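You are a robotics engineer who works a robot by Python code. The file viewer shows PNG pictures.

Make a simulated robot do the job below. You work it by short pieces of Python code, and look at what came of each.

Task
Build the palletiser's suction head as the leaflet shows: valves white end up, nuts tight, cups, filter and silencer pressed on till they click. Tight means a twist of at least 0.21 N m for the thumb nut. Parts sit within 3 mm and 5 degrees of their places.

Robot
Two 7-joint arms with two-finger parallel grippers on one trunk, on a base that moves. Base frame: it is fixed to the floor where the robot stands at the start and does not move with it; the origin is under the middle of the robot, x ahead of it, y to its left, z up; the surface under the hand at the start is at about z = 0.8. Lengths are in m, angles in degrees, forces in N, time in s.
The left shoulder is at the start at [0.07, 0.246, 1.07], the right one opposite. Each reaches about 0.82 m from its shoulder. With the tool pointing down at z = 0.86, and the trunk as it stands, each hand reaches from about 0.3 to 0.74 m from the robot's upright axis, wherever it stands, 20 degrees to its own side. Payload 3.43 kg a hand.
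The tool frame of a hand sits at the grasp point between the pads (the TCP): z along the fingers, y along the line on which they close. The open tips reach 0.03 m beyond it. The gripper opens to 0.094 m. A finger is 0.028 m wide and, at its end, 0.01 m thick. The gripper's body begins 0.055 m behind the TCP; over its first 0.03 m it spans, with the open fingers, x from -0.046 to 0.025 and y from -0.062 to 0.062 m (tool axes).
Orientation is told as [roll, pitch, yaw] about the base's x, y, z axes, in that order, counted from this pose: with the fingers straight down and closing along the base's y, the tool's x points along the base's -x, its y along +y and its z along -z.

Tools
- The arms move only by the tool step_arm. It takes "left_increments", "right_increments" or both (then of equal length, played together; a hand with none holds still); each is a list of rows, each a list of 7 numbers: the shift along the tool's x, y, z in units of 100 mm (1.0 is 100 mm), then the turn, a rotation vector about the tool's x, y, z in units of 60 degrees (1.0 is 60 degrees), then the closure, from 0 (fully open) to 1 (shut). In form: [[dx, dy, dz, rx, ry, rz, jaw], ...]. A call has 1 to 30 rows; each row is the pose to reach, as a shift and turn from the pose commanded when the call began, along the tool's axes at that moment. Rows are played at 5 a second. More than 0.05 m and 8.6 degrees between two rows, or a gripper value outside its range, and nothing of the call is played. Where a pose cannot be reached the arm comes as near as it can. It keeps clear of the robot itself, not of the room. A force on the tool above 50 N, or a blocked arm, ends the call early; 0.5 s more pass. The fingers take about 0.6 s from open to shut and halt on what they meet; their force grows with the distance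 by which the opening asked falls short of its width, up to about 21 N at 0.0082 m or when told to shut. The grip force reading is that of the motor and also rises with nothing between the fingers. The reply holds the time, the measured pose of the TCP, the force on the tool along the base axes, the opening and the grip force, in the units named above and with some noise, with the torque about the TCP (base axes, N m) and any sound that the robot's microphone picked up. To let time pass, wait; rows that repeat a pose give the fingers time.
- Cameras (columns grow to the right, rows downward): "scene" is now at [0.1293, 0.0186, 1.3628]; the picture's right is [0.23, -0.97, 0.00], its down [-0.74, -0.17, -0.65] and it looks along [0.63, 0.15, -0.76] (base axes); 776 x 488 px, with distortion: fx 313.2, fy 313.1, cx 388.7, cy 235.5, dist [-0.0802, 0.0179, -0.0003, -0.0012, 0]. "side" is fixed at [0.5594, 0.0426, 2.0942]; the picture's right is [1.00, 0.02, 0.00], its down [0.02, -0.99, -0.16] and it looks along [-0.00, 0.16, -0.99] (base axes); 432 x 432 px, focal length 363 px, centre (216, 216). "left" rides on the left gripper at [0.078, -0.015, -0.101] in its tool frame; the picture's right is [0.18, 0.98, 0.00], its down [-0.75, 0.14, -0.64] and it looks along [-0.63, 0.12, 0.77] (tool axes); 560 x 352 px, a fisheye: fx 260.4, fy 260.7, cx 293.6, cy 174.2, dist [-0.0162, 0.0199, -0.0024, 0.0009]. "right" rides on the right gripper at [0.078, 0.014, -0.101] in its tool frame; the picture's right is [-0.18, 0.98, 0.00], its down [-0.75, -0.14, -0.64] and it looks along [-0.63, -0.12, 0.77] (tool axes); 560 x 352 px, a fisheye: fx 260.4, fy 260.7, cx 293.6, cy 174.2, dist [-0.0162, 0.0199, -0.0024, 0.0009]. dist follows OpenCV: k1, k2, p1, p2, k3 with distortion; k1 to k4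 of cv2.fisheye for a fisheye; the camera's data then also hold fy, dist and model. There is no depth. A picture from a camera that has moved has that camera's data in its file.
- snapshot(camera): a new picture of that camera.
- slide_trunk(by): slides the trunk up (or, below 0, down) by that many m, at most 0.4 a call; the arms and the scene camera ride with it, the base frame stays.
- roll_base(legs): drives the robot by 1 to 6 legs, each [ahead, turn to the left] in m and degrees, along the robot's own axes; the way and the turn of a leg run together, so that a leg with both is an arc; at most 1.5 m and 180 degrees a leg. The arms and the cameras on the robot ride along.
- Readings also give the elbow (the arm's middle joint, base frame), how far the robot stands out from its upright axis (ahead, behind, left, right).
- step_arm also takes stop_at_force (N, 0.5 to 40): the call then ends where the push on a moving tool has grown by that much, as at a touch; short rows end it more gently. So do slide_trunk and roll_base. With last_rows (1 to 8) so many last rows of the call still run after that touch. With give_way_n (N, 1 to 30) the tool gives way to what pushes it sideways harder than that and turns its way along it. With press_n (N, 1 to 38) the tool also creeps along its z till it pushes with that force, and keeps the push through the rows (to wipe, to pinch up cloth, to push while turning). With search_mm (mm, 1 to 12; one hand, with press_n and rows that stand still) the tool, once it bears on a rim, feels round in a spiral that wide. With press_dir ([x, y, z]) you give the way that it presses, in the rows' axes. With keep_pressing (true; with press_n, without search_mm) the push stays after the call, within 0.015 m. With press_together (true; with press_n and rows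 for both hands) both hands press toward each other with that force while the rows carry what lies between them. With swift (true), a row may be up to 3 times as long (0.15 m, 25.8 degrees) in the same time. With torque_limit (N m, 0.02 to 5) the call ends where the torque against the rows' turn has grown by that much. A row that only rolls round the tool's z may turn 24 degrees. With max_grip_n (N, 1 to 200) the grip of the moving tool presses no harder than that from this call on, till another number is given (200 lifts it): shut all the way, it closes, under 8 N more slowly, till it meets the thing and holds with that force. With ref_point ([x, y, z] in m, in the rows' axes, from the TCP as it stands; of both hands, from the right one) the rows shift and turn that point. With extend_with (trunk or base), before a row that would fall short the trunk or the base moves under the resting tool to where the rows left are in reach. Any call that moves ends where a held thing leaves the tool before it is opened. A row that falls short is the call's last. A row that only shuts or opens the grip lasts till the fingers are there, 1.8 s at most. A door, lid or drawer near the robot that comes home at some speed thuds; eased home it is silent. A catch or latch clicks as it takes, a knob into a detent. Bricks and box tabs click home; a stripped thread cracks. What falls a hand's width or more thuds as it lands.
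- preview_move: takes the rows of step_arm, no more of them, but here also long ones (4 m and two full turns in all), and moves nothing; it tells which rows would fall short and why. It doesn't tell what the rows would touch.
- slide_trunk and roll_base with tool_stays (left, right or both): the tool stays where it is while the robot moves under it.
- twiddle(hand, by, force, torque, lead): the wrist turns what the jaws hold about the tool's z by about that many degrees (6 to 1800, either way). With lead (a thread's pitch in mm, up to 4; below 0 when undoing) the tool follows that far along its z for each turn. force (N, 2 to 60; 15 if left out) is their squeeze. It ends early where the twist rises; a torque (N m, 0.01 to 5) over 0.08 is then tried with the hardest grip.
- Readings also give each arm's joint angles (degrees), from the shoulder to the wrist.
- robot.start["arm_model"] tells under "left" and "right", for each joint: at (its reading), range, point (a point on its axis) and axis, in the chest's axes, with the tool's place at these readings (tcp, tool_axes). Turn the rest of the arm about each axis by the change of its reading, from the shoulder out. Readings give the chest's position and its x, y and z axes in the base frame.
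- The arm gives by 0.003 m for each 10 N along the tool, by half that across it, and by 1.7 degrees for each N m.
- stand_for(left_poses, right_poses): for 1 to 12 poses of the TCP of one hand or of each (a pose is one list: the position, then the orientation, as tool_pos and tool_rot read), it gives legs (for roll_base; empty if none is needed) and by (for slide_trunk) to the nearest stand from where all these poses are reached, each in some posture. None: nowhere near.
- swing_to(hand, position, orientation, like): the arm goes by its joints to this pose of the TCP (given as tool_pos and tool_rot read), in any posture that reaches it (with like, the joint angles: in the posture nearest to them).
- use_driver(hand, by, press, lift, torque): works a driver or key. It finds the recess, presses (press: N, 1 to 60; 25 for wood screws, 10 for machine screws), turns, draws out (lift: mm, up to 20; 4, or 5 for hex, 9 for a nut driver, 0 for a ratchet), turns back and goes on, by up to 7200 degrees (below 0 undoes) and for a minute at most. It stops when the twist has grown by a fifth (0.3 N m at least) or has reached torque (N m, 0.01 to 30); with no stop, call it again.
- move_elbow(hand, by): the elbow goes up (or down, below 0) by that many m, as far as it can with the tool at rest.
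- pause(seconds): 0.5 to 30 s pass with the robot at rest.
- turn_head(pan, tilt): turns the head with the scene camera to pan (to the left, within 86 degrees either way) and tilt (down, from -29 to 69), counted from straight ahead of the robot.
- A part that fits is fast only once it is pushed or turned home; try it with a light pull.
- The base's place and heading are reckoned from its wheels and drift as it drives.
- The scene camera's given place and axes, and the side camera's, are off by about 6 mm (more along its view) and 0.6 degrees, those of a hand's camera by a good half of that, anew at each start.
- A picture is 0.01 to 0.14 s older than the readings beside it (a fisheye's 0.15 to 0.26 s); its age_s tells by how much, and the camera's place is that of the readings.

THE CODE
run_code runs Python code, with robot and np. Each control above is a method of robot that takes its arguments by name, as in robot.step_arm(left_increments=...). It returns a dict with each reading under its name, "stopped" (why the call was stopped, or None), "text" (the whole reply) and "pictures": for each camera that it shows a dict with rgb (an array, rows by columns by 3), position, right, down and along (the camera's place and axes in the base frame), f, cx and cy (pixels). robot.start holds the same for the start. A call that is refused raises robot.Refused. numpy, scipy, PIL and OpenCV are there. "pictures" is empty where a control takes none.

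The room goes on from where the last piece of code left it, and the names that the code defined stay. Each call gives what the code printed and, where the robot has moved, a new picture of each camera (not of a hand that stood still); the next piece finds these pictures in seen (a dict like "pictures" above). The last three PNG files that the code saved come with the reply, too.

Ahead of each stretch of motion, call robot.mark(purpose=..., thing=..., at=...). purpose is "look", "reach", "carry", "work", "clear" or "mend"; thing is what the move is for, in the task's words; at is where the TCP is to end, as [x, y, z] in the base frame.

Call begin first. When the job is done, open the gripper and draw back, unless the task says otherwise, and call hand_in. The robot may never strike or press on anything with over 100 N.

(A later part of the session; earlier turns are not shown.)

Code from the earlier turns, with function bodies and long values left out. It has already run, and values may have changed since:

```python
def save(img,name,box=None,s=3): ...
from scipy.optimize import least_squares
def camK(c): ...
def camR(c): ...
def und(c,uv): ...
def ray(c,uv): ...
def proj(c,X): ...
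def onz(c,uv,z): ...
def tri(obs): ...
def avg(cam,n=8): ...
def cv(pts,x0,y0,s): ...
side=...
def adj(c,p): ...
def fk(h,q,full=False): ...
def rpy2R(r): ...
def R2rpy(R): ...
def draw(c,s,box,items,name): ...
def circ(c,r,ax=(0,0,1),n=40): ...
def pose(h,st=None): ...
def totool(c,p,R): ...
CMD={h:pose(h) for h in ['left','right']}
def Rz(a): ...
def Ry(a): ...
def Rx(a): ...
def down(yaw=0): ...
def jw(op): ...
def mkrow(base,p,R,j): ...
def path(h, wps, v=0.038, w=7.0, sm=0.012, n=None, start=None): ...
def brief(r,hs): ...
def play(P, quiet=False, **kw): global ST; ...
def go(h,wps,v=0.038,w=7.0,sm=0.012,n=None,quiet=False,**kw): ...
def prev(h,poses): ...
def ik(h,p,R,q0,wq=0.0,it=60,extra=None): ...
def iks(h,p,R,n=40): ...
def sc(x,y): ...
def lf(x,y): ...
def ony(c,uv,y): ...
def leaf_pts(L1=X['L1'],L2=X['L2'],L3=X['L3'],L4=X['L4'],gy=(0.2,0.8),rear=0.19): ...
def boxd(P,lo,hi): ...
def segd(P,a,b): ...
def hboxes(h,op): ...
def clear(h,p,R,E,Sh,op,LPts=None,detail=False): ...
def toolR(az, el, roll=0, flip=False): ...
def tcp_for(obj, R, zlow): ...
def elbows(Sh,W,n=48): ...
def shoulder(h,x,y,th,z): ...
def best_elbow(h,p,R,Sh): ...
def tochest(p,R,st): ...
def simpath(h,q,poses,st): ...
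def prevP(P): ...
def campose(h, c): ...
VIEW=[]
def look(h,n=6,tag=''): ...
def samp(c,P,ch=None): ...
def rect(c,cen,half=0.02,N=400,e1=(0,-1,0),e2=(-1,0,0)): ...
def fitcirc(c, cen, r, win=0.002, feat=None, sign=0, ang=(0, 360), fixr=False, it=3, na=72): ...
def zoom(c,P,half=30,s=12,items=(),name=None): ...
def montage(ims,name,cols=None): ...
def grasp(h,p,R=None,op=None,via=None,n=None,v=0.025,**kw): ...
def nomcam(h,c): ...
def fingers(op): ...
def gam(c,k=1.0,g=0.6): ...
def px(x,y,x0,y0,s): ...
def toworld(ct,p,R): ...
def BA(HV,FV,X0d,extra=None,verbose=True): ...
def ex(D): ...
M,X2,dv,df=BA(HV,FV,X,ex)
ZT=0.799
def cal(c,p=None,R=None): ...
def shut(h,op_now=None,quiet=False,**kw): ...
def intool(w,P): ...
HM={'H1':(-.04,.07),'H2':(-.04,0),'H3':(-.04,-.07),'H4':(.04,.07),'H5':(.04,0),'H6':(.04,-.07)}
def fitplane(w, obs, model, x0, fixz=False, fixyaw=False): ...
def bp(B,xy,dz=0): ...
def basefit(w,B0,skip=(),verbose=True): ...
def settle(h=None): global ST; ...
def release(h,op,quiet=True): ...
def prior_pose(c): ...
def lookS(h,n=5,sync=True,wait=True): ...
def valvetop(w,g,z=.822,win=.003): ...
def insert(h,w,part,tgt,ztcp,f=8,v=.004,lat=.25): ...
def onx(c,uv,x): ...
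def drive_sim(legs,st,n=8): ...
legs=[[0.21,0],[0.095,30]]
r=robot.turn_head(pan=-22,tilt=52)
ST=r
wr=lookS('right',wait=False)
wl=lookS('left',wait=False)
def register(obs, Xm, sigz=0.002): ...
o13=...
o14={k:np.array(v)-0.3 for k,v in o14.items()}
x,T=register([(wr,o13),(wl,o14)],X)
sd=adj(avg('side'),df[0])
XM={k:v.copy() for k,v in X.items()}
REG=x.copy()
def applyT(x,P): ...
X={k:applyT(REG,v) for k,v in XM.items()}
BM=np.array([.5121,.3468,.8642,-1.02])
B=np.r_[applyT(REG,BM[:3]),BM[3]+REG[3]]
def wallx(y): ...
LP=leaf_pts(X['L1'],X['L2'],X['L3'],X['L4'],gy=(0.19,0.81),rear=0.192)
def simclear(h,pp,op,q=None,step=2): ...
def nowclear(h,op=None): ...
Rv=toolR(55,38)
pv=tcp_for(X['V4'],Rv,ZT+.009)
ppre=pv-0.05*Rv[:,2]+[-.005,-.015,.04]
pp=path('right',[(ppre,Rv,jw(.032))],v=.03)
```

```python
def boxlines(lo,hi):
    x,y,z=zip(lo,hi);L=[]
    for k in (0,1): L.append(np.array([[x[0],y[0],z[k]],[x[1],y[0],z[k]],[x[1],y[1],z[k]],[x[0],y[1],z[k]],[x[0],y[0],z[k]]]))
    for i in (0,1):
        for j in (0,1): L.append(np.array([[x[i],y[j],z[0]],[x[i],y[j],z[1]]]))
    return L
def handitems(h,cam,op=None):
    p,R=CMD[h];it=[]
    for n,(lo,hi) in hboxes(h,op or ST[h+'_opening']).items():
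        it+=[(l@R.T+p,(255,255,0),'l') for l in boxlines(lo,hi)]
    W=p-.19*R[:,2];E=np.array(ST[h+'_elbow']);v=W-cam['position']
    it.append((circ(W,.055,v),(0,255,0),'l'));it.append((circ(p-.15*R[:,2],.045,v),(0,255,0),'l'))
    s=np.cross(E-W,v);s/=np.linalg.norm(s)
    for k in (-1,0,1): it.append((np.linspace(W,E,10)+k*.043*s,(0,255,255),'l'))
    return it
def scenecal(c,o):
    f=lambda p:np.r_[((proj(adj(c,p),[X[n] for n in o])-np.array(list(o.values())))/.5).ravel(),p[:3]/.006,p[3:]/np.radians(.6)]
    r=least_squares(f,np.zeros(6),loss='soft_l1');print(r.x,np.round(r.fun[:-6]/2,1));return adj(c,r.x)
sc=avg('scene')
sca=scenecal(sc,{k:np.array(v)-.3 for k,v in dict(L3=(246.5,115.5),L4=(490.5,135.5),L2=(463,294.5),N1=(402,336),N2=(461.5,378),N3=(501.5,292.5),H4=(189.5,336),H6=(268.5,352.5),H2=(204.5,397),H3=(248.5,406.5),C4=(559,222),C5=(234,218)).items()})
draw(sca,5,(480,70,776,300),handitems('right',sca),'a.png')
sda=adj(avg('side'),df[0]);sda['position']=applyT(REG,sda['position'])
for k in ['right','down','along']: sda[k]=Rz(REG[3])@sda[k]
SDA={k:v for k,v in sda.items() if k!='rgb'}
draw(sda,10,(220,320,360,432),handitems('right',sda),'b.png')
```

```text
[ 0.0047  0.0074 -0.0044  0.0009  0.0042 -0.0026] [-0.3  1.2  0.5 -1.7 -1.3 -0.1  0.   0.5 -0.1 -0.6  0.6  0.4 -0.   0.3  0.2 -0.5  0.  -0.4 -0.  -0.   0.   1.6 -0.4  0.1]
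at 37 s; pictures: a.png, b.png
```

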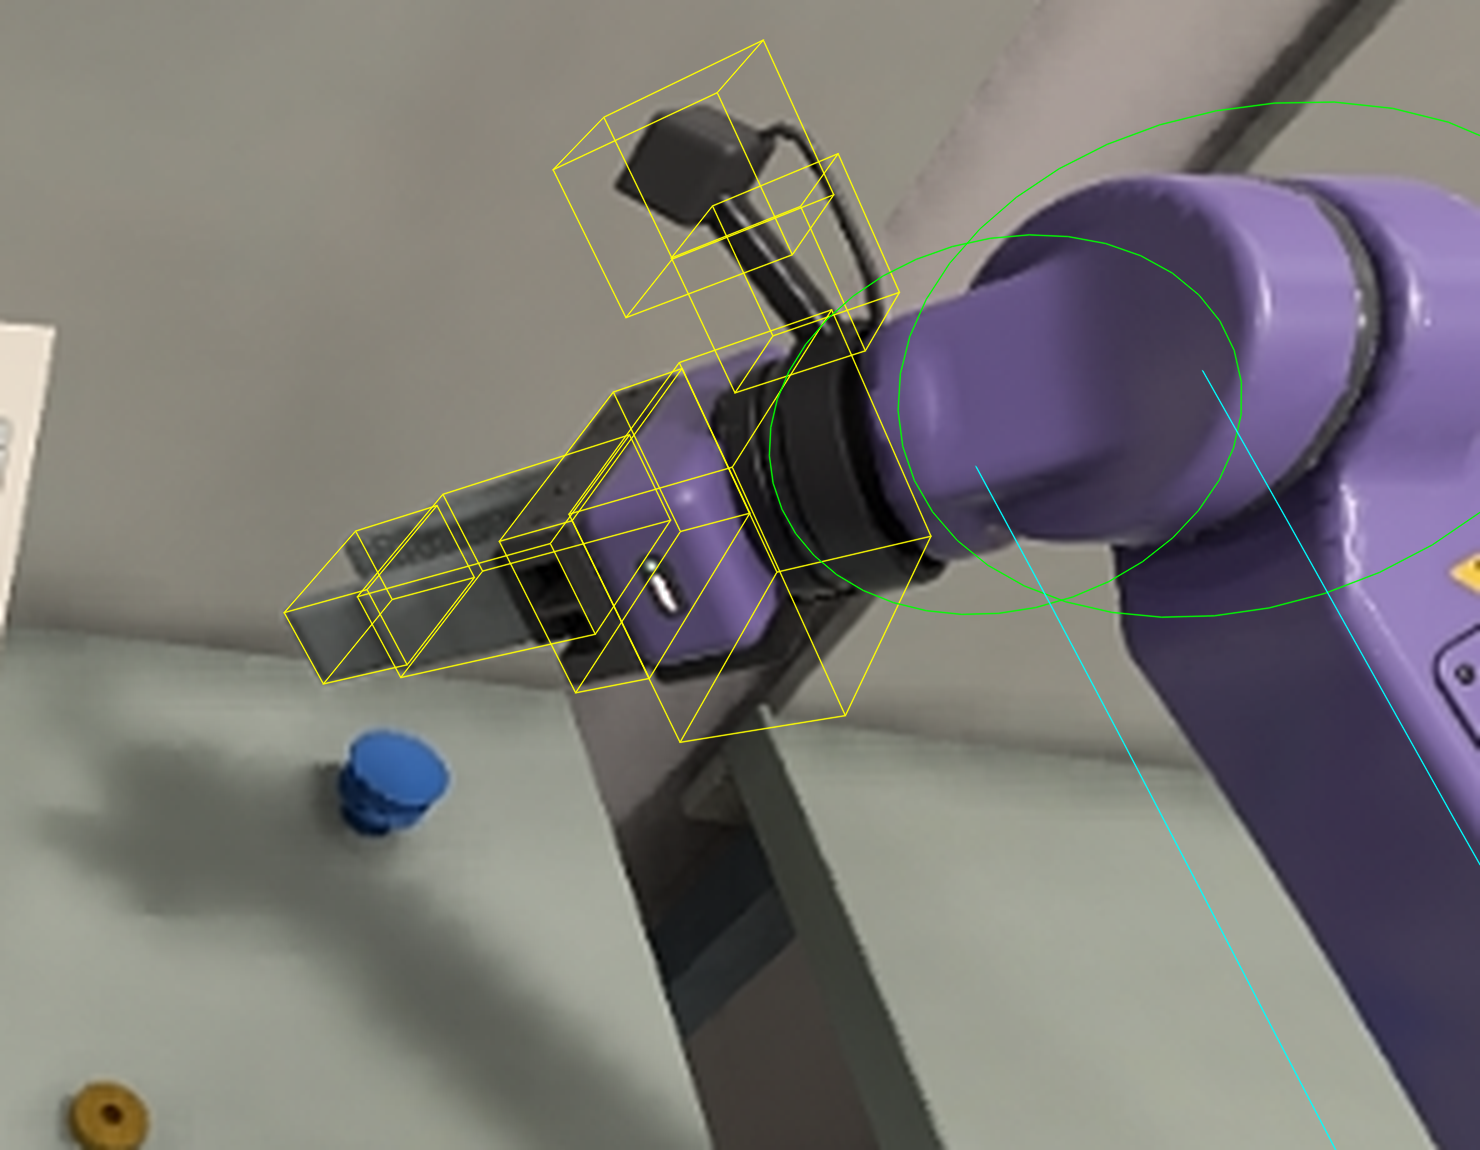

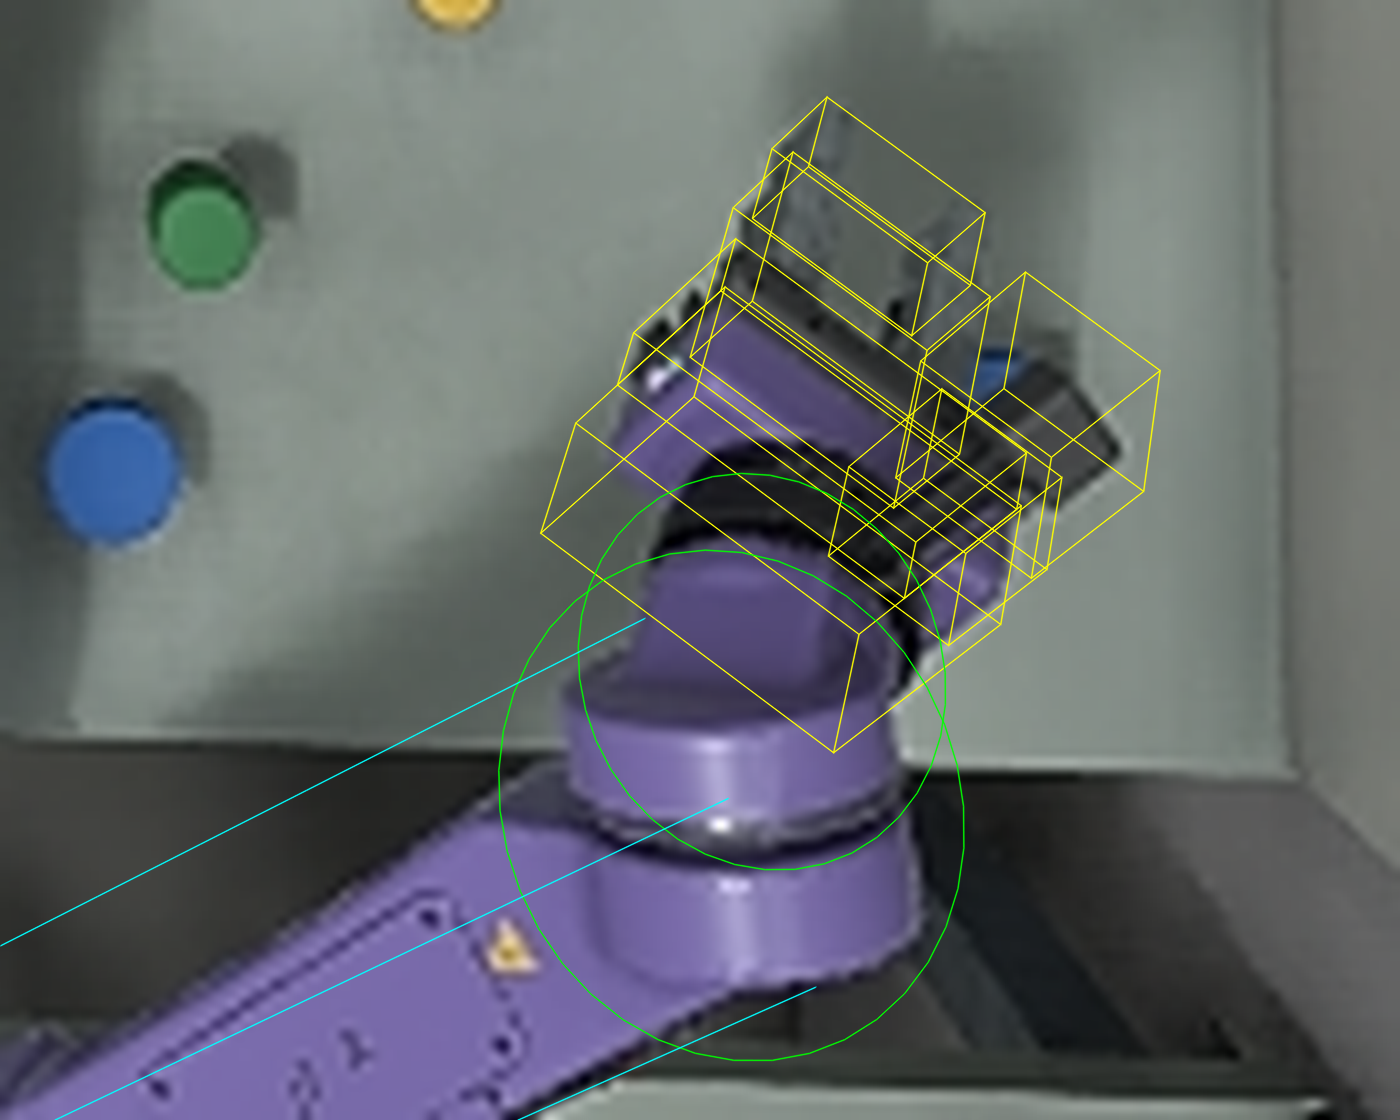

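```python
robot.mark(purpose='reach',thing='valve behind the leaflet',at=[float(v) for v in pv])
r=play({'right':pp});nowclear('right')
w=lookS('right');save(gam(w,1,.8)['rgb'],'a.png',None,3)
```

```text
right pos [ 0.9474 -0.0281  0.9068] rot [0.0, 51.6, -125.0] F [0.1, 0.5, 0.2] T [0.05, 0.0, 0.01] open 0.0323 0.0 q [122.3, 92.0, 50.7, 116.3, 77.5, 37.6, -11.3]
  t 39.6 chest [0.3012, 0.0216, 1.0696] stopped: None | right joints allow a turn about the tool's z of: [180.0, -160.0]
elbow [0.638, -0.4003, 1.059] [('body_leaf', 0.03), ('tip_wall', 0.034), ('fing_wall', 0.041), ('wr_leaf', 0.042), ('cam_leaf', 0.043)]
view 15 right cam-tcp [ 0.945  -0.0291  0.9071] [   0.03   51.74 -125.17] cmd [ 0.9473 -0.0283  0.9067] meas [ 0.9474 -0.028   0.9068]
at 40 s; pictures: scene, right, side, a.png
```

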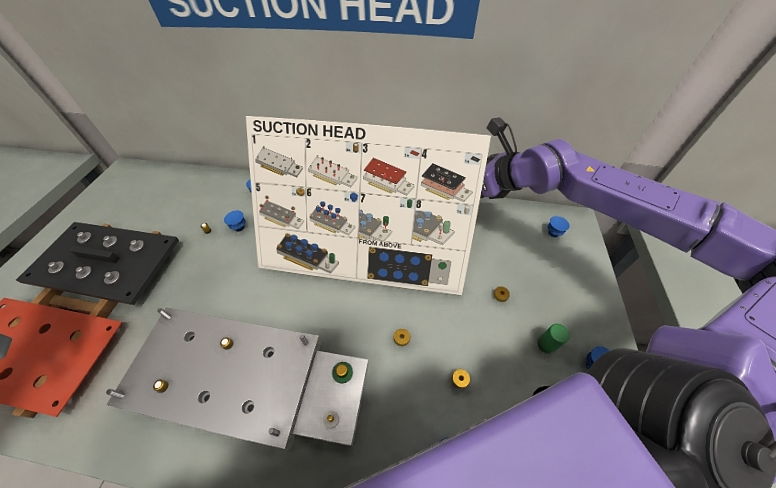

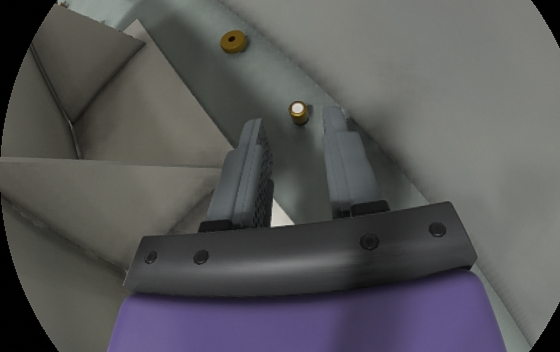

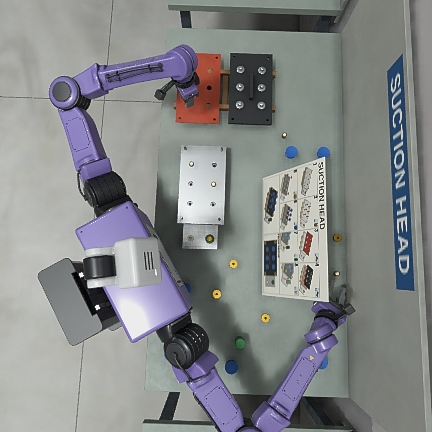

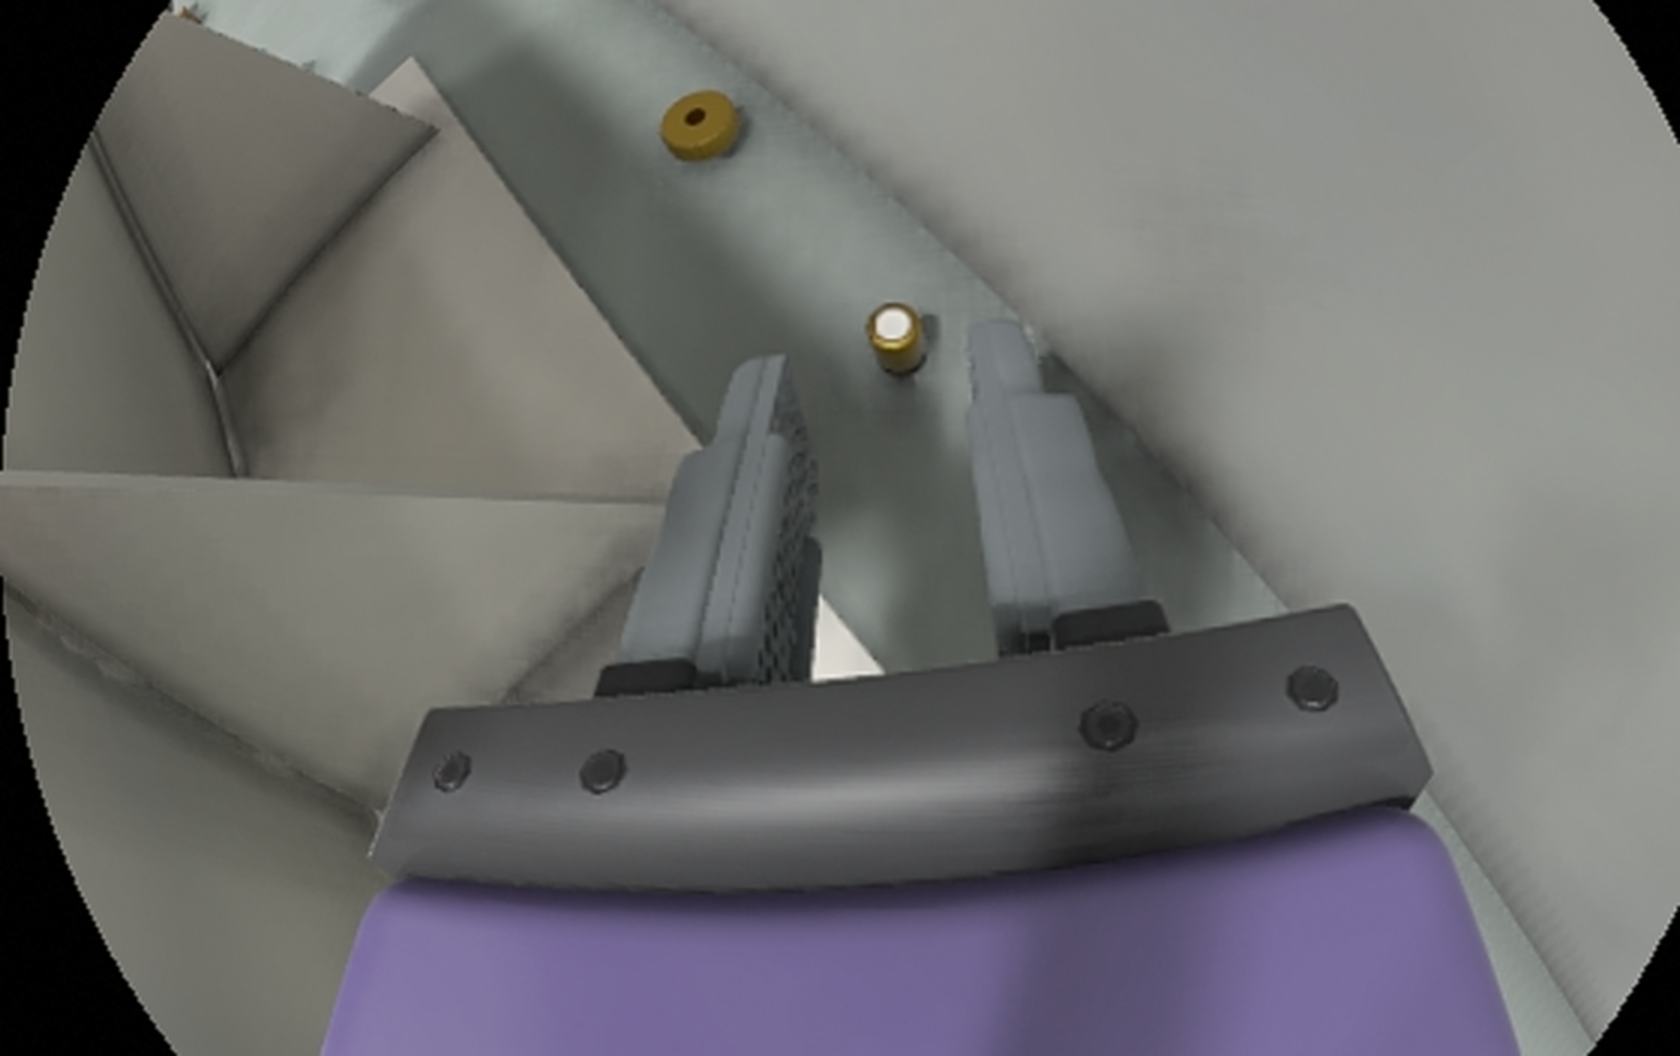

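```python
v4=valvetop(w,onz(w,px(893,324,0,0,3),.822)[0],win=.002)
n4,rr,e=fitcirc(w,onz(w,px(696,116,0,0,3),.8128)[0],.0035,win=.002,feat=(1,1,0),sign=-1);print('nut hole',n4,rr,e)
n4o,rr,e=fitcirc(w,n4,.015,win=.002,feat=(1,0,-1),sign=1,ang=(-30,140));print('nut',n4o,rr,e)
P3=lambda *a:[px(x,y,0,0,3) for x,y in a]
print('wall',onz(w,P3((665,10),(820,147),(1010,302),(1285,605),(1595,1040)),ZT))
print('foot',onz(w,P3((412,57),(700,443),(885,671)),ZT+.003))
print('gusset2 rear',onz(w,P3((438,130),(220,374)),ZT+.003),'g1 base',onz(w,P3((640,572),(503,698)),ZT+.003))
for y in (0.036,0.039): print('g1 edge',ony(w,P3((660,503),(400,493),(200,485),(5,480)),y))
print('g2 edge',ony(w,P3((438,130),(300,70),(175,15)),0.288))
print('g1 along panel',ony(w,P3((5,585),(200,715),(380,820)),0.037))
a,_=zoom(gam(w),n4,24,14,[(circ(n4,.004),(255,0,0),'l'),(circ(n4o,rr),(255,0,0),'l'),(circ(n4o-[0,0,.0138],rr),(0,255,0),'l')])
b,_=zoom(gam(w),v4,24,14,[(circ(v4,.005),(255,0,0),'l'),(circ(v4-[0,0,.022],.008),(0,255,0),'l')]);montage([a,b],'a.png')
```

```text
valve [0.9861 0.032  0.822 ] 0.00496 9e-05
nut hole [0.996  0.1577 0.8128] 0.004169107749220554 0.0001289636076239961
nut [0.9959 0.157  0.8128] 0.014234824513268315 5.6141785436107765e-05
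wall [[ 1.0307  0.245   0.799 ]
 [ 1.0222  0.1178  0.799 ]
 [ 1.0239  0.0215  0.799 ]
 [ 1.0184 -0.1071  0.799 ]
 [ 1.0117 -0.3338  0.799 ]]
foot [[ 0.927   0.3672  0.802 ]
 [ 0.9192  0.055   0.802 ]
 [ 0.9169 -0.0385  0.802 ]]
gusset2 rear [[0.9147 0.2873 0.802 ]
 [0.743  0.2918 0.802 ]] g1 base [[0.8776 0.0363 0.802 ]
 [0.8094 0.0386 0.802 ]]
g1 edge [[0.902  0.036  0.8291]
 [0.8781 0.036  0.9155]
 [0.8667 0.036  0.9571]
 [0.8575 0.036  0.9892]]
g1 edge [[0.9008 0.039  0.8229]
 [0.8761 0.039  0.912 ]
 [0.8644 0.039  0.9549]
 [0.8549 0.039  0.988 ]]
g2 edge [[0.9146 0.288  0.8016]
 [0.8914 0.288  0.8809]
 [0.875  0.288  0.9424]]
g1 along panel [[0.8359 0.037  0.9813]
 [0.8034 0.037  0.923 ]
 [0.7356 0.037  0.8101]]
at 40 s; pictures: a.png
```

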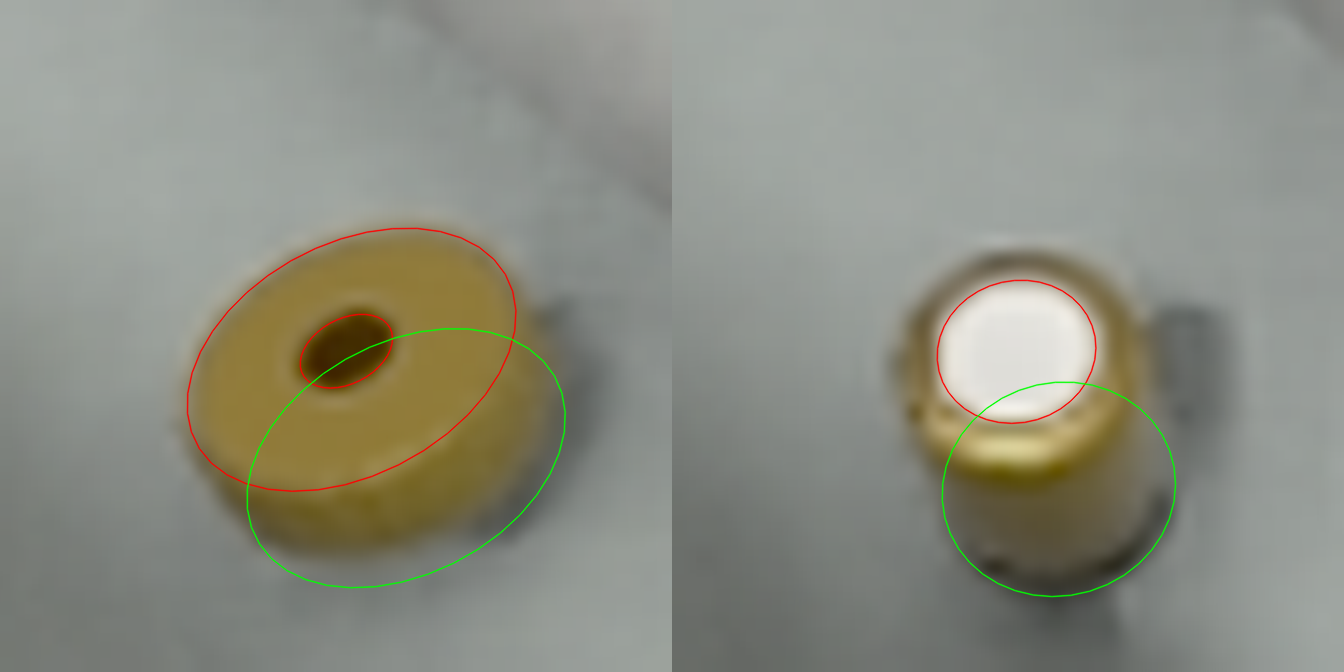

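```python
def hboxes(h,op):
    sy=0.0145 if h=='right' else -0.0145;o=op/2
    return {'tip':([-.0145,-o-.0105,0],[.0145,o+.0105,.03]),'fing':([-.015,-o-.016,-.06],[.015,o+.016,0]),
     'rail':([-.026,-.047,-.075],[.026,.047,-.055]),'body':([-.029,-.047,-.10],[.028,.047,-.073]),'bulge':([-.047,-.03,-.10],[0,.03,-.055]),
     'cam':([.062,sy-.017,-.128],[.10,sy+.02,-.093]),'brk':([.03,sy-.018,-.14],[.07,sy+.018,-.105])}
def clear(h,p,R,E,Sh,op,LPts=None):
    LPts=LP if LPts is None else LPts
    Pt=(LPts-p)@R;out={}
    for n,(lo,hi) in hboxes(h,op).items():
        lo=np.array(lo);hi=np.array(hi);out[n+'_leaf']=boxd(Pt,lo,hi).min()
        C=np.array([[x,y,z] for x in (lo[0],hi[0]) for y in (lo[1],hi[1]) for z in (lo[2],hi[2])])@R.T+p
        out[n+'_wall']=(wallx(C[:,1])-C[:,0]).min()
        if n not in('tip',): out[n+'_tab']=(C[:,2]-ZT).min()
    W=p-0.19*R[:,2];Fl=p-0.115*R[:,2]
    out['wr_leaf']=min(np.linalg.norm(LPts-W,axis=1).min()-0.05,segd(LPts,W,Fl).min()-0.036)
    out['wr_wall']=min(wallx(W[1])-W[0]-0.05,wallx(Fl[1])-Fl[0]-0.036);out['wr_tab']=W[2]-ZT-0.05
    if E is not None:
        out['fa_leaf']=segd(LPts,W,E).min()-0.043;out['el_tab']=E[2]-ZT-0.06-0.04;out['ua_leaf']=segd(LPts,Sh,E).min()-0.065
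    return out
X['V4']=v4;X['N4']=np.r_[(n4[:2]+n4o[:2])/2,.8128]
fw=np.array([np.cos(np.radians(55)),np.sin(np.radians(55)),0])
pv=tcp_for(v4+.002*fw,Rv,ZT+.0105)
pp=path('right',[(pv-.02*Rv[:,2]+[0,0,.012],Rv),(pv,Rv)],v=.02,sm=.008)
simclear('right',pp,.032)
r=play({'right':pp},stop_at_force=6) if False else play({'right':pp})
nowclear('right')
w=lookS('right')
ce=valvetop(w,v4,win=.002);print('in tool',intool(w,ce),intool(w,ce-[0,0,.011]))
a,_=zoom(gam(w),ce,50,9,[(circ(ce,.005),(255,0,0),'l'),(circ(ce-[0,0,.022],.008),(0,255,0),'l')]);montage([a],'a.png')
```

```text
0 [ 0.948 -0.025  0.903] [122.  91.  50. 116.  77.  36. -10.] 0.0 [ 0.646 -0.4    1.064] [('tip_wall', 0.033), ('body_leaf', 0.038), ('fing_wall', 0.041)]
2 [ 0.96  -0.007  0.88 ] [119.  84.  48. 112.  78.  28.  -4.] 0.0 [ 0.669 -0.383  1.078] [('tip_wall', 0.022), ('fing_wall', 0.03), ('rail_wall', 0.037)]
4 [0.971 0.011 0.855] [115.  77.  46. 108.  78.  21.   3.] 0.0 [ 0.692 -0.361  1.087] [('tip_wall', 0.011), ('fing_wall', 0.019), ('rail_wall', 0.026)]
6 [0.978 0.02  0.837] [112.  73.  46. 105.  77.  17.   7.] 0.0 [ 0.705 -0.346  1.089] [('tip_wall', 0.005), ('fing_wall', 0.013), ('rail_wall', 0.02)]
right pos [0.9786 0.021  0.8381] rot [0.1, 52.4, -125.1] F [0.2, 0.2, 0.2] T [0.03, 0.02, 0.02] open 0.0323 0.1 q [111.5, 73.4, 46.2, 104.6, 76.5, 16.2, 7.1]
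  t 42.0 chest [0.3012, 0.0216, 1.0696] stopped: None | right joints allow a turn about the tool's z of: [170.0, -360.0]
elbow [0.7025, -0.3469, 1.089] [('tip_wall', 0.004), ('fing_wall', 0.012), ('rail_wall', 0.02), ('cam_wall', 0.022), ('body_wall', 0.027)]
view 16 right cam-tcp [0.9777 0.0206 0.8379] [   0.05   52.48 -125.11] cmd [0.9779 0.0203 0.8374] meas [0.9786 0.0211 0.8382]
valve [0.986  0.0324 0.822 ] 0.00499 5e-05
in tool [-0.0042 -0.0002  0.0209] [-0.0129 -0.0002  0.0276]
at 42 s; pictures: scene, right, side, a.png
```

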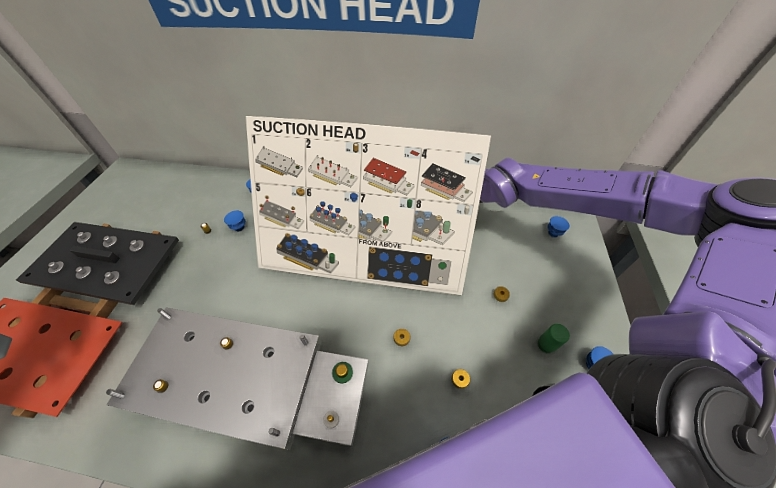

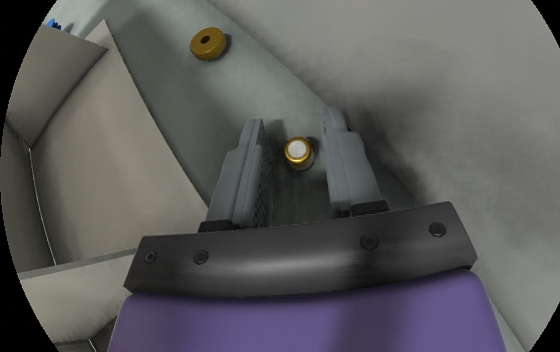

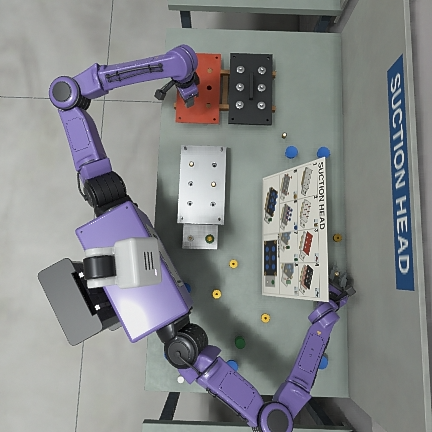

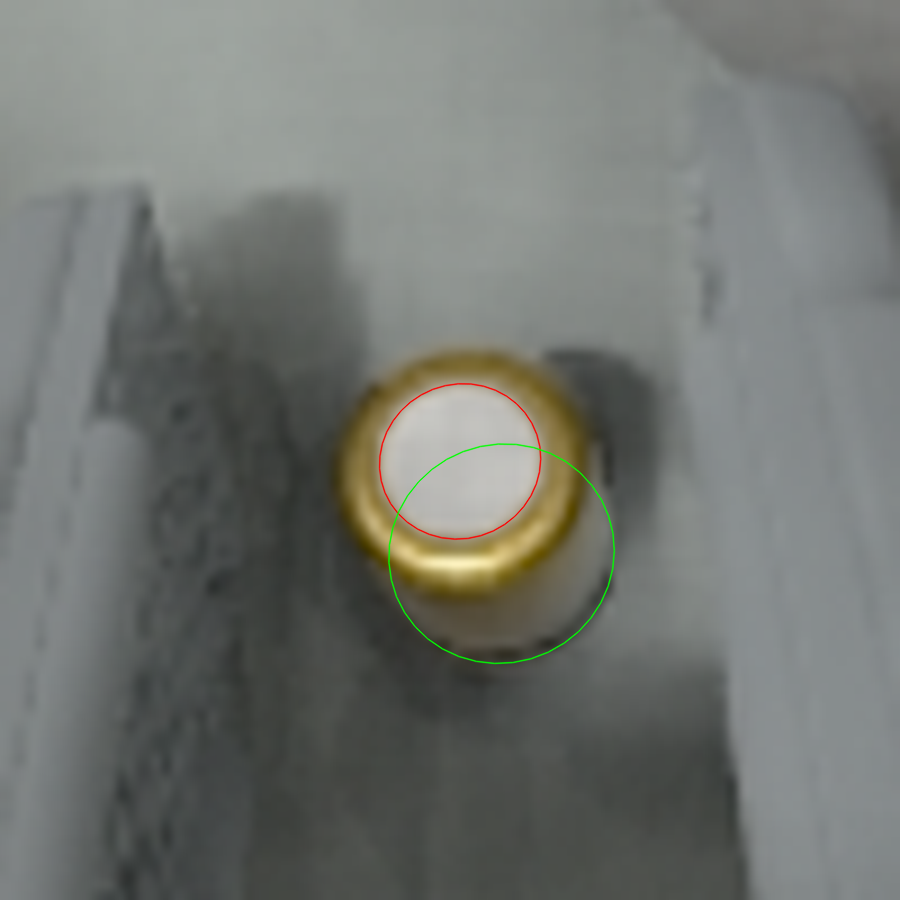

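```python
r=shut('right')
w=lookS('right',wait=False)
ce=fitcirc(w,ce,0.005,win=.0015,feat=(0,0,1),sign=1,fixr=True)[0];vin=intool(w,ce);vax=w['R'].T@np.array([0,0,1.]);print(ce,vin,vax)
a,_=zoom(gam(w),ce,40,10,[(circ(ce,.005),(255,0,0),'l'),(circ(ce-[0,0,.022],.008),(0,255,0),'l')]);montage([a],'a.png')
n4b,rr,e=fitcirc(w,X['N4'],.0042,win=.002,feat=(1,1,0),sign=-1);print('nut hole',n4b,rr,e)
print(tri([(cal(VIEW[15]),proj(cal(VIEW[15]),n4)[0]),(w,proj(w,n4b)[0])]))
print('wall',onz(w,[(222,8),(270,62),(322,106)],ZT))
for az in [95,110,125,140]:
    R=Rz(az-55)@Rv;tgt=bp(B,HM['H6']);ph=tgt+[0,0,.028]-R@vin
    pp=path('right',[(CMD['right'][0]+[-.005,-.01,.03],Rv),([.92,-.09,.93],Rv),([.82,-.12,.96],Rz(15)@Rv),([.67,-.03,.96],Rz((az-55)*.7)@Rv),([ph[0]+.02,ph[1]-.06,.96],R),(ph+[0,0,.03],R),(ph,R)],v=.04,sm=.02)
    print(az,len(pp));simclear('right',pp,.016,step=3);prevP({'right':pp})
```

```text
right pos [0.9787 0.0212 0.8381] rot [0.2, 52.4, -125.0] F [-0.7, -0.8, 0.7] T [0.0, -0.01, -0.01] open 0.0148 19.9 q [111.5, 73.3, 46.2, 104.5, 76.4, 16.2, 7.2]
  t 43.7 chest [0.3012, 0.0216, 1.0696] stopped: None | right joints allow a turn about the tool's z of: [170.0, -360.0]
view 17 right cam-tcp [0.9778 0.0206 0.8378] [   0.04   52.48 -125.13] cmd [0.9781 0.0208 0.8381] meas [0.9787 0.0212 0.8381]
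[0.986  0.0325 0.822 ] [-0.0042 -0.0003  0.0208] [ 0.7927  0.0013 -0.6096]
nut hole [0.9963 0.1595 0.8128] 0.004267556996124606 9.169191686780431e-05
(array([0.9953, 0.1536, 0.8175]), array([ 0. , -0.5, -0. ,  0.4]))
wall [[1.0329 0.1979 0.799 ]
 [1.0204 0.1062 0.799 ]
 [1.0213 0.0506 0.799 ]]
95 22
0 [0.976 0.016 0.849] [114.  75.  46. 106.  77.  19.   5.] 0.0 [ 0.698 -0.354  1.089] [('tip_wall', 0.013), ('fing_wall', 0.021), ('rail_wall', 0.022)]
3 [ 0.935 -0.061  0.912] [126. 101.  50. 119.  78.  44. -20.] 0.0 [ 0.61  -0.419  1.036] [('body_leaf', 0.044), ('rail_leaf', 0.047), ('tip_wall', 0.051)]
6 [ 0.848 -0.111  0.951] [125. 122.  65. 131.  84.  68. -48.] 0.0 [ 0.521 -0.436  0.986] [('tip_leaf', 0.045), ('fing_leaf', 0.05), ('rail_leaf', 0.084)]
9 [ 0.747 -0.076  0.96 ] [142. 136.  56. 144.  74.  92. -57.] 0.0107 [ 0.496 -0.402  0.908] [('el_tab', 0.009), ('tip_leaf', 0.032), ('fing_leaf', 0.052)]
12 [ 0.661 -0.006  0.96 ] [170. 147.  29. 144.  55. 119. -64.] 0.065 [ 0.551 -0.316  0.834] [('el_tab', -0.065), ('tip_leaf', 0.102), ('fing_leaf', 0.108)]
15 [0.616 0.1   0.96 ] [170.  44.  18. 144. 164.  21. -55.] 0.0606 [ 0.633 -0.298  1.277] [('rail_leaf', 0.14), ('body_leaf', 0.144), ('tip_leaf', 0.145)]
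18 [0.573 0.206 0.955] [158.  18.  41. 144. 164. -15. -17.] 0.0102 [ 0.627 -0.159  1.322] [('fing_tab', 0.145), ('bulge_tab', 0.153), ('rail_tab', 0.17)]
21 [0.556 0.256 0.908] [156.  -6.  42. 137. 164. -33.   5.] 0.0 [ 0.579 -0.051  1.321] [('fing_tab', 0.097), ('bulge_tab', 0.106), ('rail_tab', 0.123)]
right hand would fall short: row 10, 11, 12, 13, 14, 15, 16, 17, 18, 19, 20, 21, 22 (row 10: joint 4 at its end (1 is at the shoulder); short by 0.015 m and 1.0 degrees; another posture of the arm reaches the last pose; with extend_with the robot looks for a place from which the rows are in reach)
110 22
0 [0.976 0.016 0.849] [114.  75.  46. 106.  77.  19.   5.] 0.0 [ 0.698 -0.354  1.089] [('tip_wall', 0.013), ('fing_wall', 0.021), ('rail_wall', 0.022)]
3 [ 0.935 -0.061  0.912] [126. 101.  50. 119.  78.  44. -20.] 0.0 [ 0.61  -0.419  1.036] [('body_leaf', 0.044), ('rail_leaf', 0.047), ('tip_wall', 0.051)]
6 [ 0.848 -0.111  0.951] [125. 122.  65. 131.  84.  68. -48.] 0.0 [ 0.521 -0.436  0.986] [('tip_leaf', 0.045), ('fing_leaf', 0.05), ('rail_leaf', 0.084)]
9 [ 0.747 -0.076  0.96 ] [123. 129.  68. 144.  89.  78. -59.] 0.001 [ 0.486 -0.434  0.971] [('tip_leaf', 0.033), ('fing_leaf', 0.051), ('el_tab', 0.072)]
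12 [ 0.661 -0.006  0.96 ] [170. 147.  29. 144.  57. 122. -72.] 0.0443 [ 0.551 -0.316  0.834] [('el_tab', -0.065), ('rail_leaf', 0.096), ('body_leaf', 0.103)]
15 [0.618 0.1   0.96 ] [170.  51.  14. 144. 164.  29. -73.] 0.0383 [ 0.642 -0.323  1.25 ] [('rail_leaf', 0.129), ('body_leaf', 0.129), ('bulge_leaf', 0.131)]
18 [0.577 0.207 0.955] [145.  32.  43. 141. 164.   1. -49.] 0.0 [ 0.693 -0.201  1.266] [('fing_tab', 0.145), ('bulge_tab', 0.153), ('body_leaf', 0.16)]
21 [0.56  0.257 0.908] [134.  18.  47. 133. 164. -10. -42.] 0.0 [ 0.705 -0.114  1.25 ] [('fing_tab', 0.097), ('bulge_tab', 0.106), ('rail_tab', 0.123)]
right hand would fall short: row 11, 12, 13, 14, 15, 16, 17, 18, 19, 20, 21, 22 (row 11: joint 4 at its end (1 is at the shoulder); short by 0.035 m and 4.0 degrees; another posture of the arm reaches the last pose; with extend_with the robot looks for a place from which the rows are in reach)
125 22
0 [0.976 0.016 0.849] [114.  75.  46. 106.  77.  19.   5.] 0.0 [ 0.698 -0.354  1.089] [('tip_wall', 0.013), ('fing_wall', 0.021), ('rail_wall', 0.022)]
3 [ 0.934 -0.063  0.914] [127. 101.  50. 119.  78.  45. -21.] 0.0 [ 0.607 -0.42   1.034] [('body_leaf', 0.044), ('rail_leaf', 0.046), ('tip_wall', 0.052)]
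6 [ 0.843 -0.112  0.953] [124. 123.  66. 131.  85.  70. -49.] 0.0 [ 0.517 -0.436  0.984] [('tip_leaf', 0.042), ('fing_leaf', 0.051), ('el_tab', 0.085)]
9 [ 0.748 -0.077  0.96 ] [123. 127.  68. 142.  93.  80. -64.] 0.0 [ 0.495 -0.436  0.978] [('tip_leaf', 0.033), ('fing_leaf', 0.05), ('rail_leaf', 0.078)]
12 [ 0.665 -0.013  0.96 ] [  23.  130.  147.  144.  164.   51. -109.] 0.0221 [ 0.554 -0.384  1.24 ] [('rail_leaf', 0.085), ('body_leaf', 0.089), ('bulge_leaf', 0.092)]
15 [0.622 0.097 0.96 ] [ 36.  72. 147. 144.  90.  67. -47.] 0.0107 [ 0.684 -0.357  0.999] [('el_tab', 0.1), ('body_leaf', 0.116), ('bulge_leaf', 0.117)]
18 [0.581 0.206 0.956] [ 52.  41. 126. 133.  67.  76. -38.] 0.0 [ 0.736 -0.217  0.939] [('el_tab', 0.04), ('fa_leaf', 0.078), ('ua_leaf', 0.118)]
21 [0.563 0.259 0.908] [ 51.  32. 117. 125.  59.  72. -36.] 0.0 [ 0.729 -0.171  0.916] [('el_tab', 0.017), ('fa_leaf', 0.053), ('ua_leaf', 0.073)]
right hand would fall short: row 12, 13, 14, 15, 16, 17, 18, 19, 20, 21, 22 (row 12: joint 4 at its end (1 is at the shoulder); short by 0.037 m and 7.0 degrees; another posture of the arm reaches the last pose; with extend_with the robot looks for a place from which the rows are in reach)
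140 24
0 [0.976 0.016 0.849] [114.  75.  46. 106.  77.  19.   5.] 0.0 [ 0.698 -0.354  1.089] [('tip_wall', 0.013), ('fing_wall', 0.021), ('rail_wall', 0.022)]
3 [ 0.935 -0.062  0.913] [126. 101.  50. 119.  78.  44. -20.] 0.0 [ 0.609 -0.419  1.035] [('body_leaf', 0.044), ('rail_leaf', 0.047), ('tip_wall', 0.051)]
6 [ 0.847 -0.112  0.952] [125. 122.  65. 131.  85.  69. -48.] 0.0 [ 0.52  -0.436  0.985] [('tip_leaf', 0.044), ('fing_leaf', 0.05), ('rail_leaf', 0.084)]
9 [ 0.769 -0.089  0.96 ] [123. 125.  68. 137.  93.  80. -66.] 0.0 [ 0.502 -0.436  0.981] [('tip_leaf', 0.023), ('fing_leaf', 0.046), ('rail_leaf', 0.082)]
12 [ 0.701 -0.048  0.96 ] [123. 120.  65. 142.  99.  85. -77.] 0.0 [ 0.526 -0.437  0.992] [('fing_leaf', 0.071), ('tip_leaf', 0.072), ('rail_leaf', 0.072)]
15 [0.648 0.03  0.96 ] [111.  97.  71. 144. 112.  69. -74.] 0.0012 [ 0.62  -0.416  1.058] [('body_leaf', 0.086), ('bulge_leaf', 0.086), ('rail_leaf', 0.09)]
18 [0.608 0.139 0.96 ] [109.  64.  72. 135. 122.  52. -67.] 0.0 [ 0.731 -0.304  1.112] [('wr_leaf', 0.102), ('fa_leaf', 0.107), ('bulge_leaf', 0.112)]
21 [0.571 0.243 0.943] [104.  37.  75. 119. 125.  44. -65.] 0.0 [ 0.768 -0.173  1.121] [('fa_leaf', 0.094), ('ua_leaf', 0.112), ('wr_leaf', 0.118)]
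23 [0.565 0.262 0.908] [100.  32.  73. 116. 124.  40. -65.] 0.0 [ 0.77  -0.148  1.106] [('fa_leaf', 0.081), ('ua_leaf', 0.088), ('fing_tab', 0.097)]
every row is in reach
at 44 s; pictures: scene, right, side, a.png
```

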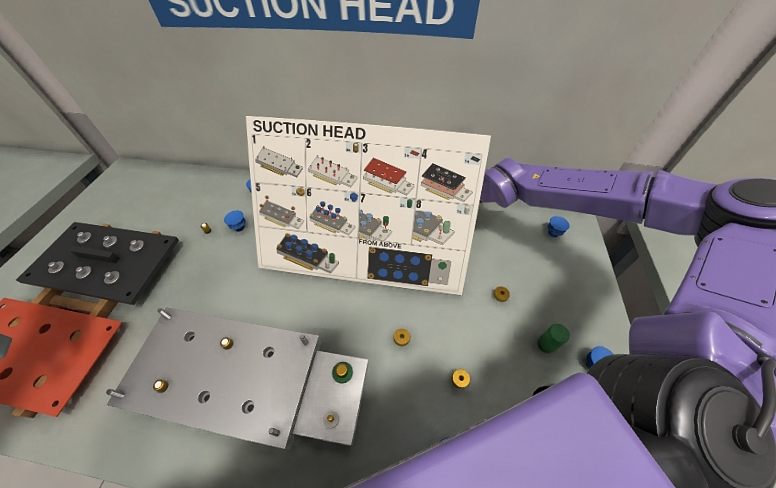

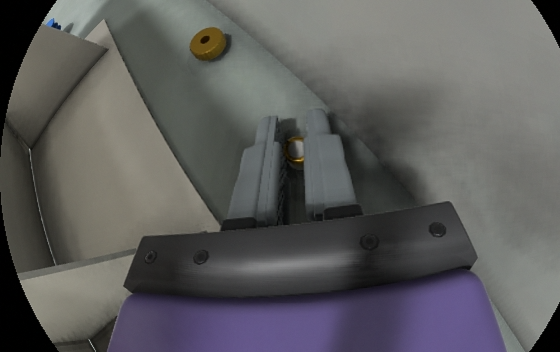

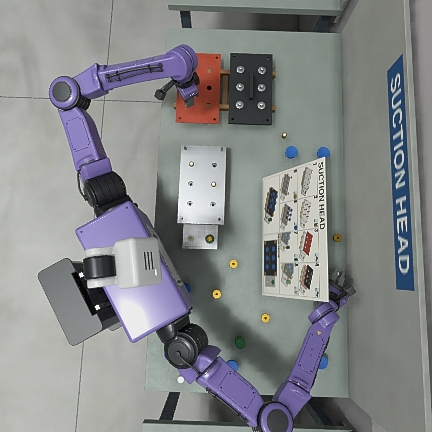

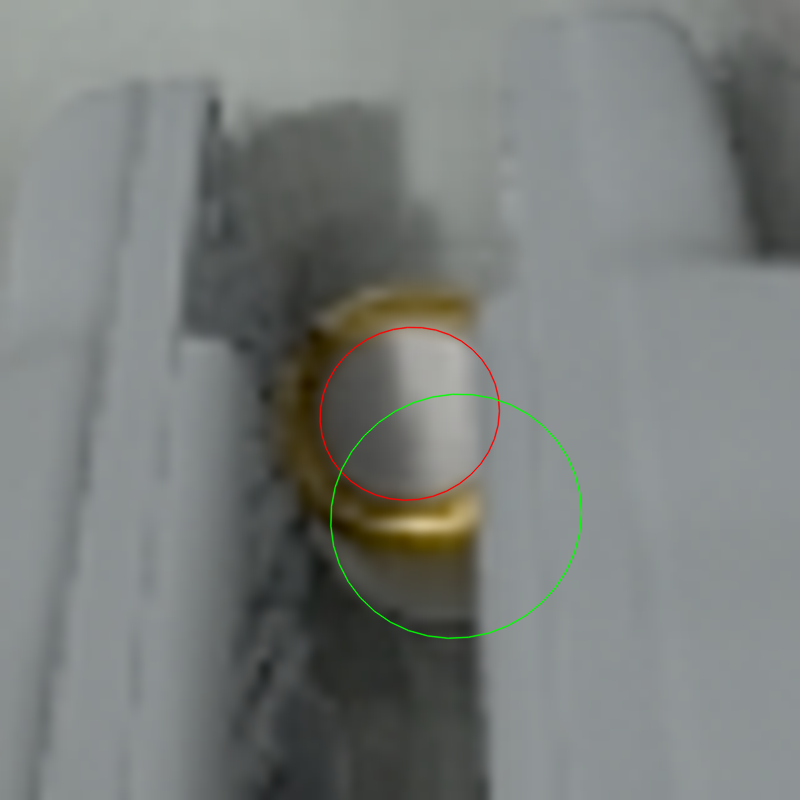

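```python
R=Rz(140-55)@Rv;tgt=bp(B,HM['H6']);ph=tgt+[0,0,.022+.008]-R@vin
pp=path('right',[(CMD['right'][0]+[-.005,-.01,.03],Rv),([.925,-.085,.92],Rv),([.85,-.13,.945],Rz(22)@Rv),([.745,-.10,.95],Rz(60)@Rv),([.645,.06,.955],R),([ph[0]+.015,ph[1]-.03,.95],R),(ph+[0,0,.02],R),(ph,R)],v=.04,sm=.015)
print(len(pp));simclear('right',pp,.016,step=2);rr_=prevP({'right':pp})
if 'every row' in rr_['text']:
    robot.mark(purpose='carry',thing='valve',at=[float(v) for v in ph])
    r=play({'right':pp});nowclear('right')
    w=lookS('right');save(gam(w,1,.8)['rgb'],'a.png',None,3)
```

```text
25
0 [0.976 0.016 0.85 ] [114.  75.  46. 106.  77.  19.   5.] 0.0 [ 0.698 -0.354  1.089] [('tip_wall', 0.013), ('fing_wall', 0.021), ('rail_wall', 0.022)]
2 [ 0.95  -0.035  0.893] [124.  92.  47. 115.  79.  35. -13.] 0.0 [ 0.641 -0.403  1.06 ] [('tip_wall', 0.037), ('fing_wall', 0.045), ('rail_wall', 0.046)]
4 [ 0.915 -0.09   0.923] [126. 109.  55. 121.  81.  53. -33.] 0.0 [ 0.577 -0.429  1.013] [('rail_leaf', 0.054), ('body_leaf', 0.058), ('cam_leaf', 0.061)]
6 [ 0.868 -0.119  0.939] [125. 117.  62. 123.  91.  69. -60.] 0.0 [ 0.54  -0.435  0.995] [('tip_leaf', 0.066), ('fing_leaf', 0.068), ('cam_leaf', 0.086)]
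8 [ 0.827 -0.123  0.946] [123. 119.  65. 123.  96.  82. -77.] 0.0 [ 0.53  -0.437  0.994] [('tip_leaf', 0.046), ('fing_leaf', 0.069), ('el_tab', 0.095)]
10 [ 0.789 -0.113  0.948] [122. 118.  66. 124.  99.  91. -89.] 0.0 [ 0.535 -0.438  1.   ] [('tip_leaf', 0.034), ('fing_leaf', 0.056), ('rail_leaf', 0.088)]
12 [ 0.751 -0.1    0.95 ] [ 121.  115.   66.  126.  101.   98. -100.] 0.0 [ 0.545 -0.437  1.008] [('tip_leaf', 0.044), ('fing_leaf', 0.056), ('rail_leaf', 0.07)]
14 [ 0.71  -0.043  0.952] [123. 106.  61. 132. 106.  92. -97.] 0.0 [ 0.586 -0.429  1.027] [('rail_leaf', 0.039), ('body_leaf', 0.046), ('bulge_leaf', 0.052)]
16 [0.668 0.023 0.954] [125.  89.  55. 134. 116.  79. -93.] 0.0 [ 0.651 -0.397  1.072] [('wr_leaf', 0.051), ('bulge_leaf', 0.053), ('body_leaf', 0.057)]
18 [0.632 0.093 0.954] [122.  69.  57. 133. 128.  63. -89.] 0.0 [ 0.71  -0.333  1.123] [('wr_leaf', 0.066), ('fa_leaf', 0.073), ('bulge_leaf', 0.082)]
20 [0.605 0.167 0.952] [117.  51.  62. 128. 136.  49. -81.] 0.0 [ 0.745 -0.254  1.149] [('wr_leaf', 0.091), ('fa_leaf', 0.098), ('bulge_leaf', 0.107)]
22 [0.577 0.239 0.944] [113.  35.  66. 119. 139.  41. -74.] 0.0 [ 0.759 -0.172  1.157] [('fa_leaf', 0.11), ('wr_leaf', 0.114), ('bulge_leaf', 0.13)]
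24 [0.565 0.262 0.91 ] [109.  29.  65. 116. 139.  35. -74.] 0.0 [ 0.763 -0.139  1.143] [('fa_leaf', 0.099), ('fing_tab', 0.099), ('ua_leaf', 0.102)]
every row is in reach
right pos [0.5656 0.2597 0.911 ] rot [-0.1, 52.0, -39.9] F [0.0, 0.5, -0.5] T [0.0, 0.01, 0.02] open 0.0148 19.3 q [105.6, 30.9, 67.7, 116.2, 133.0, 37.5, -70.5]
  t 49.2 chest [0.3012, 0.0216, 1.07] stopped: None | right joints allow a turn about the tool's z of: [260.0, -110.0]
elbow [0.7674, -0.1421, 1.1325] [('fa_leaf', 0.092), ('ua_leaf', 0.096), ('fing_tab', 0.1), ('wr_leaf', 0.107), ('bulge_tab', 0.109)]
view 18 right cam-tcp [0.5656 0.2597 0.9115] [ -0.23  51.97 -40.  ] cmd [0.5653 0.2616 0.9103] meas [0.5658 0.26   0.9109]
at 50 s; pictures: scene, right, side, a.png
```

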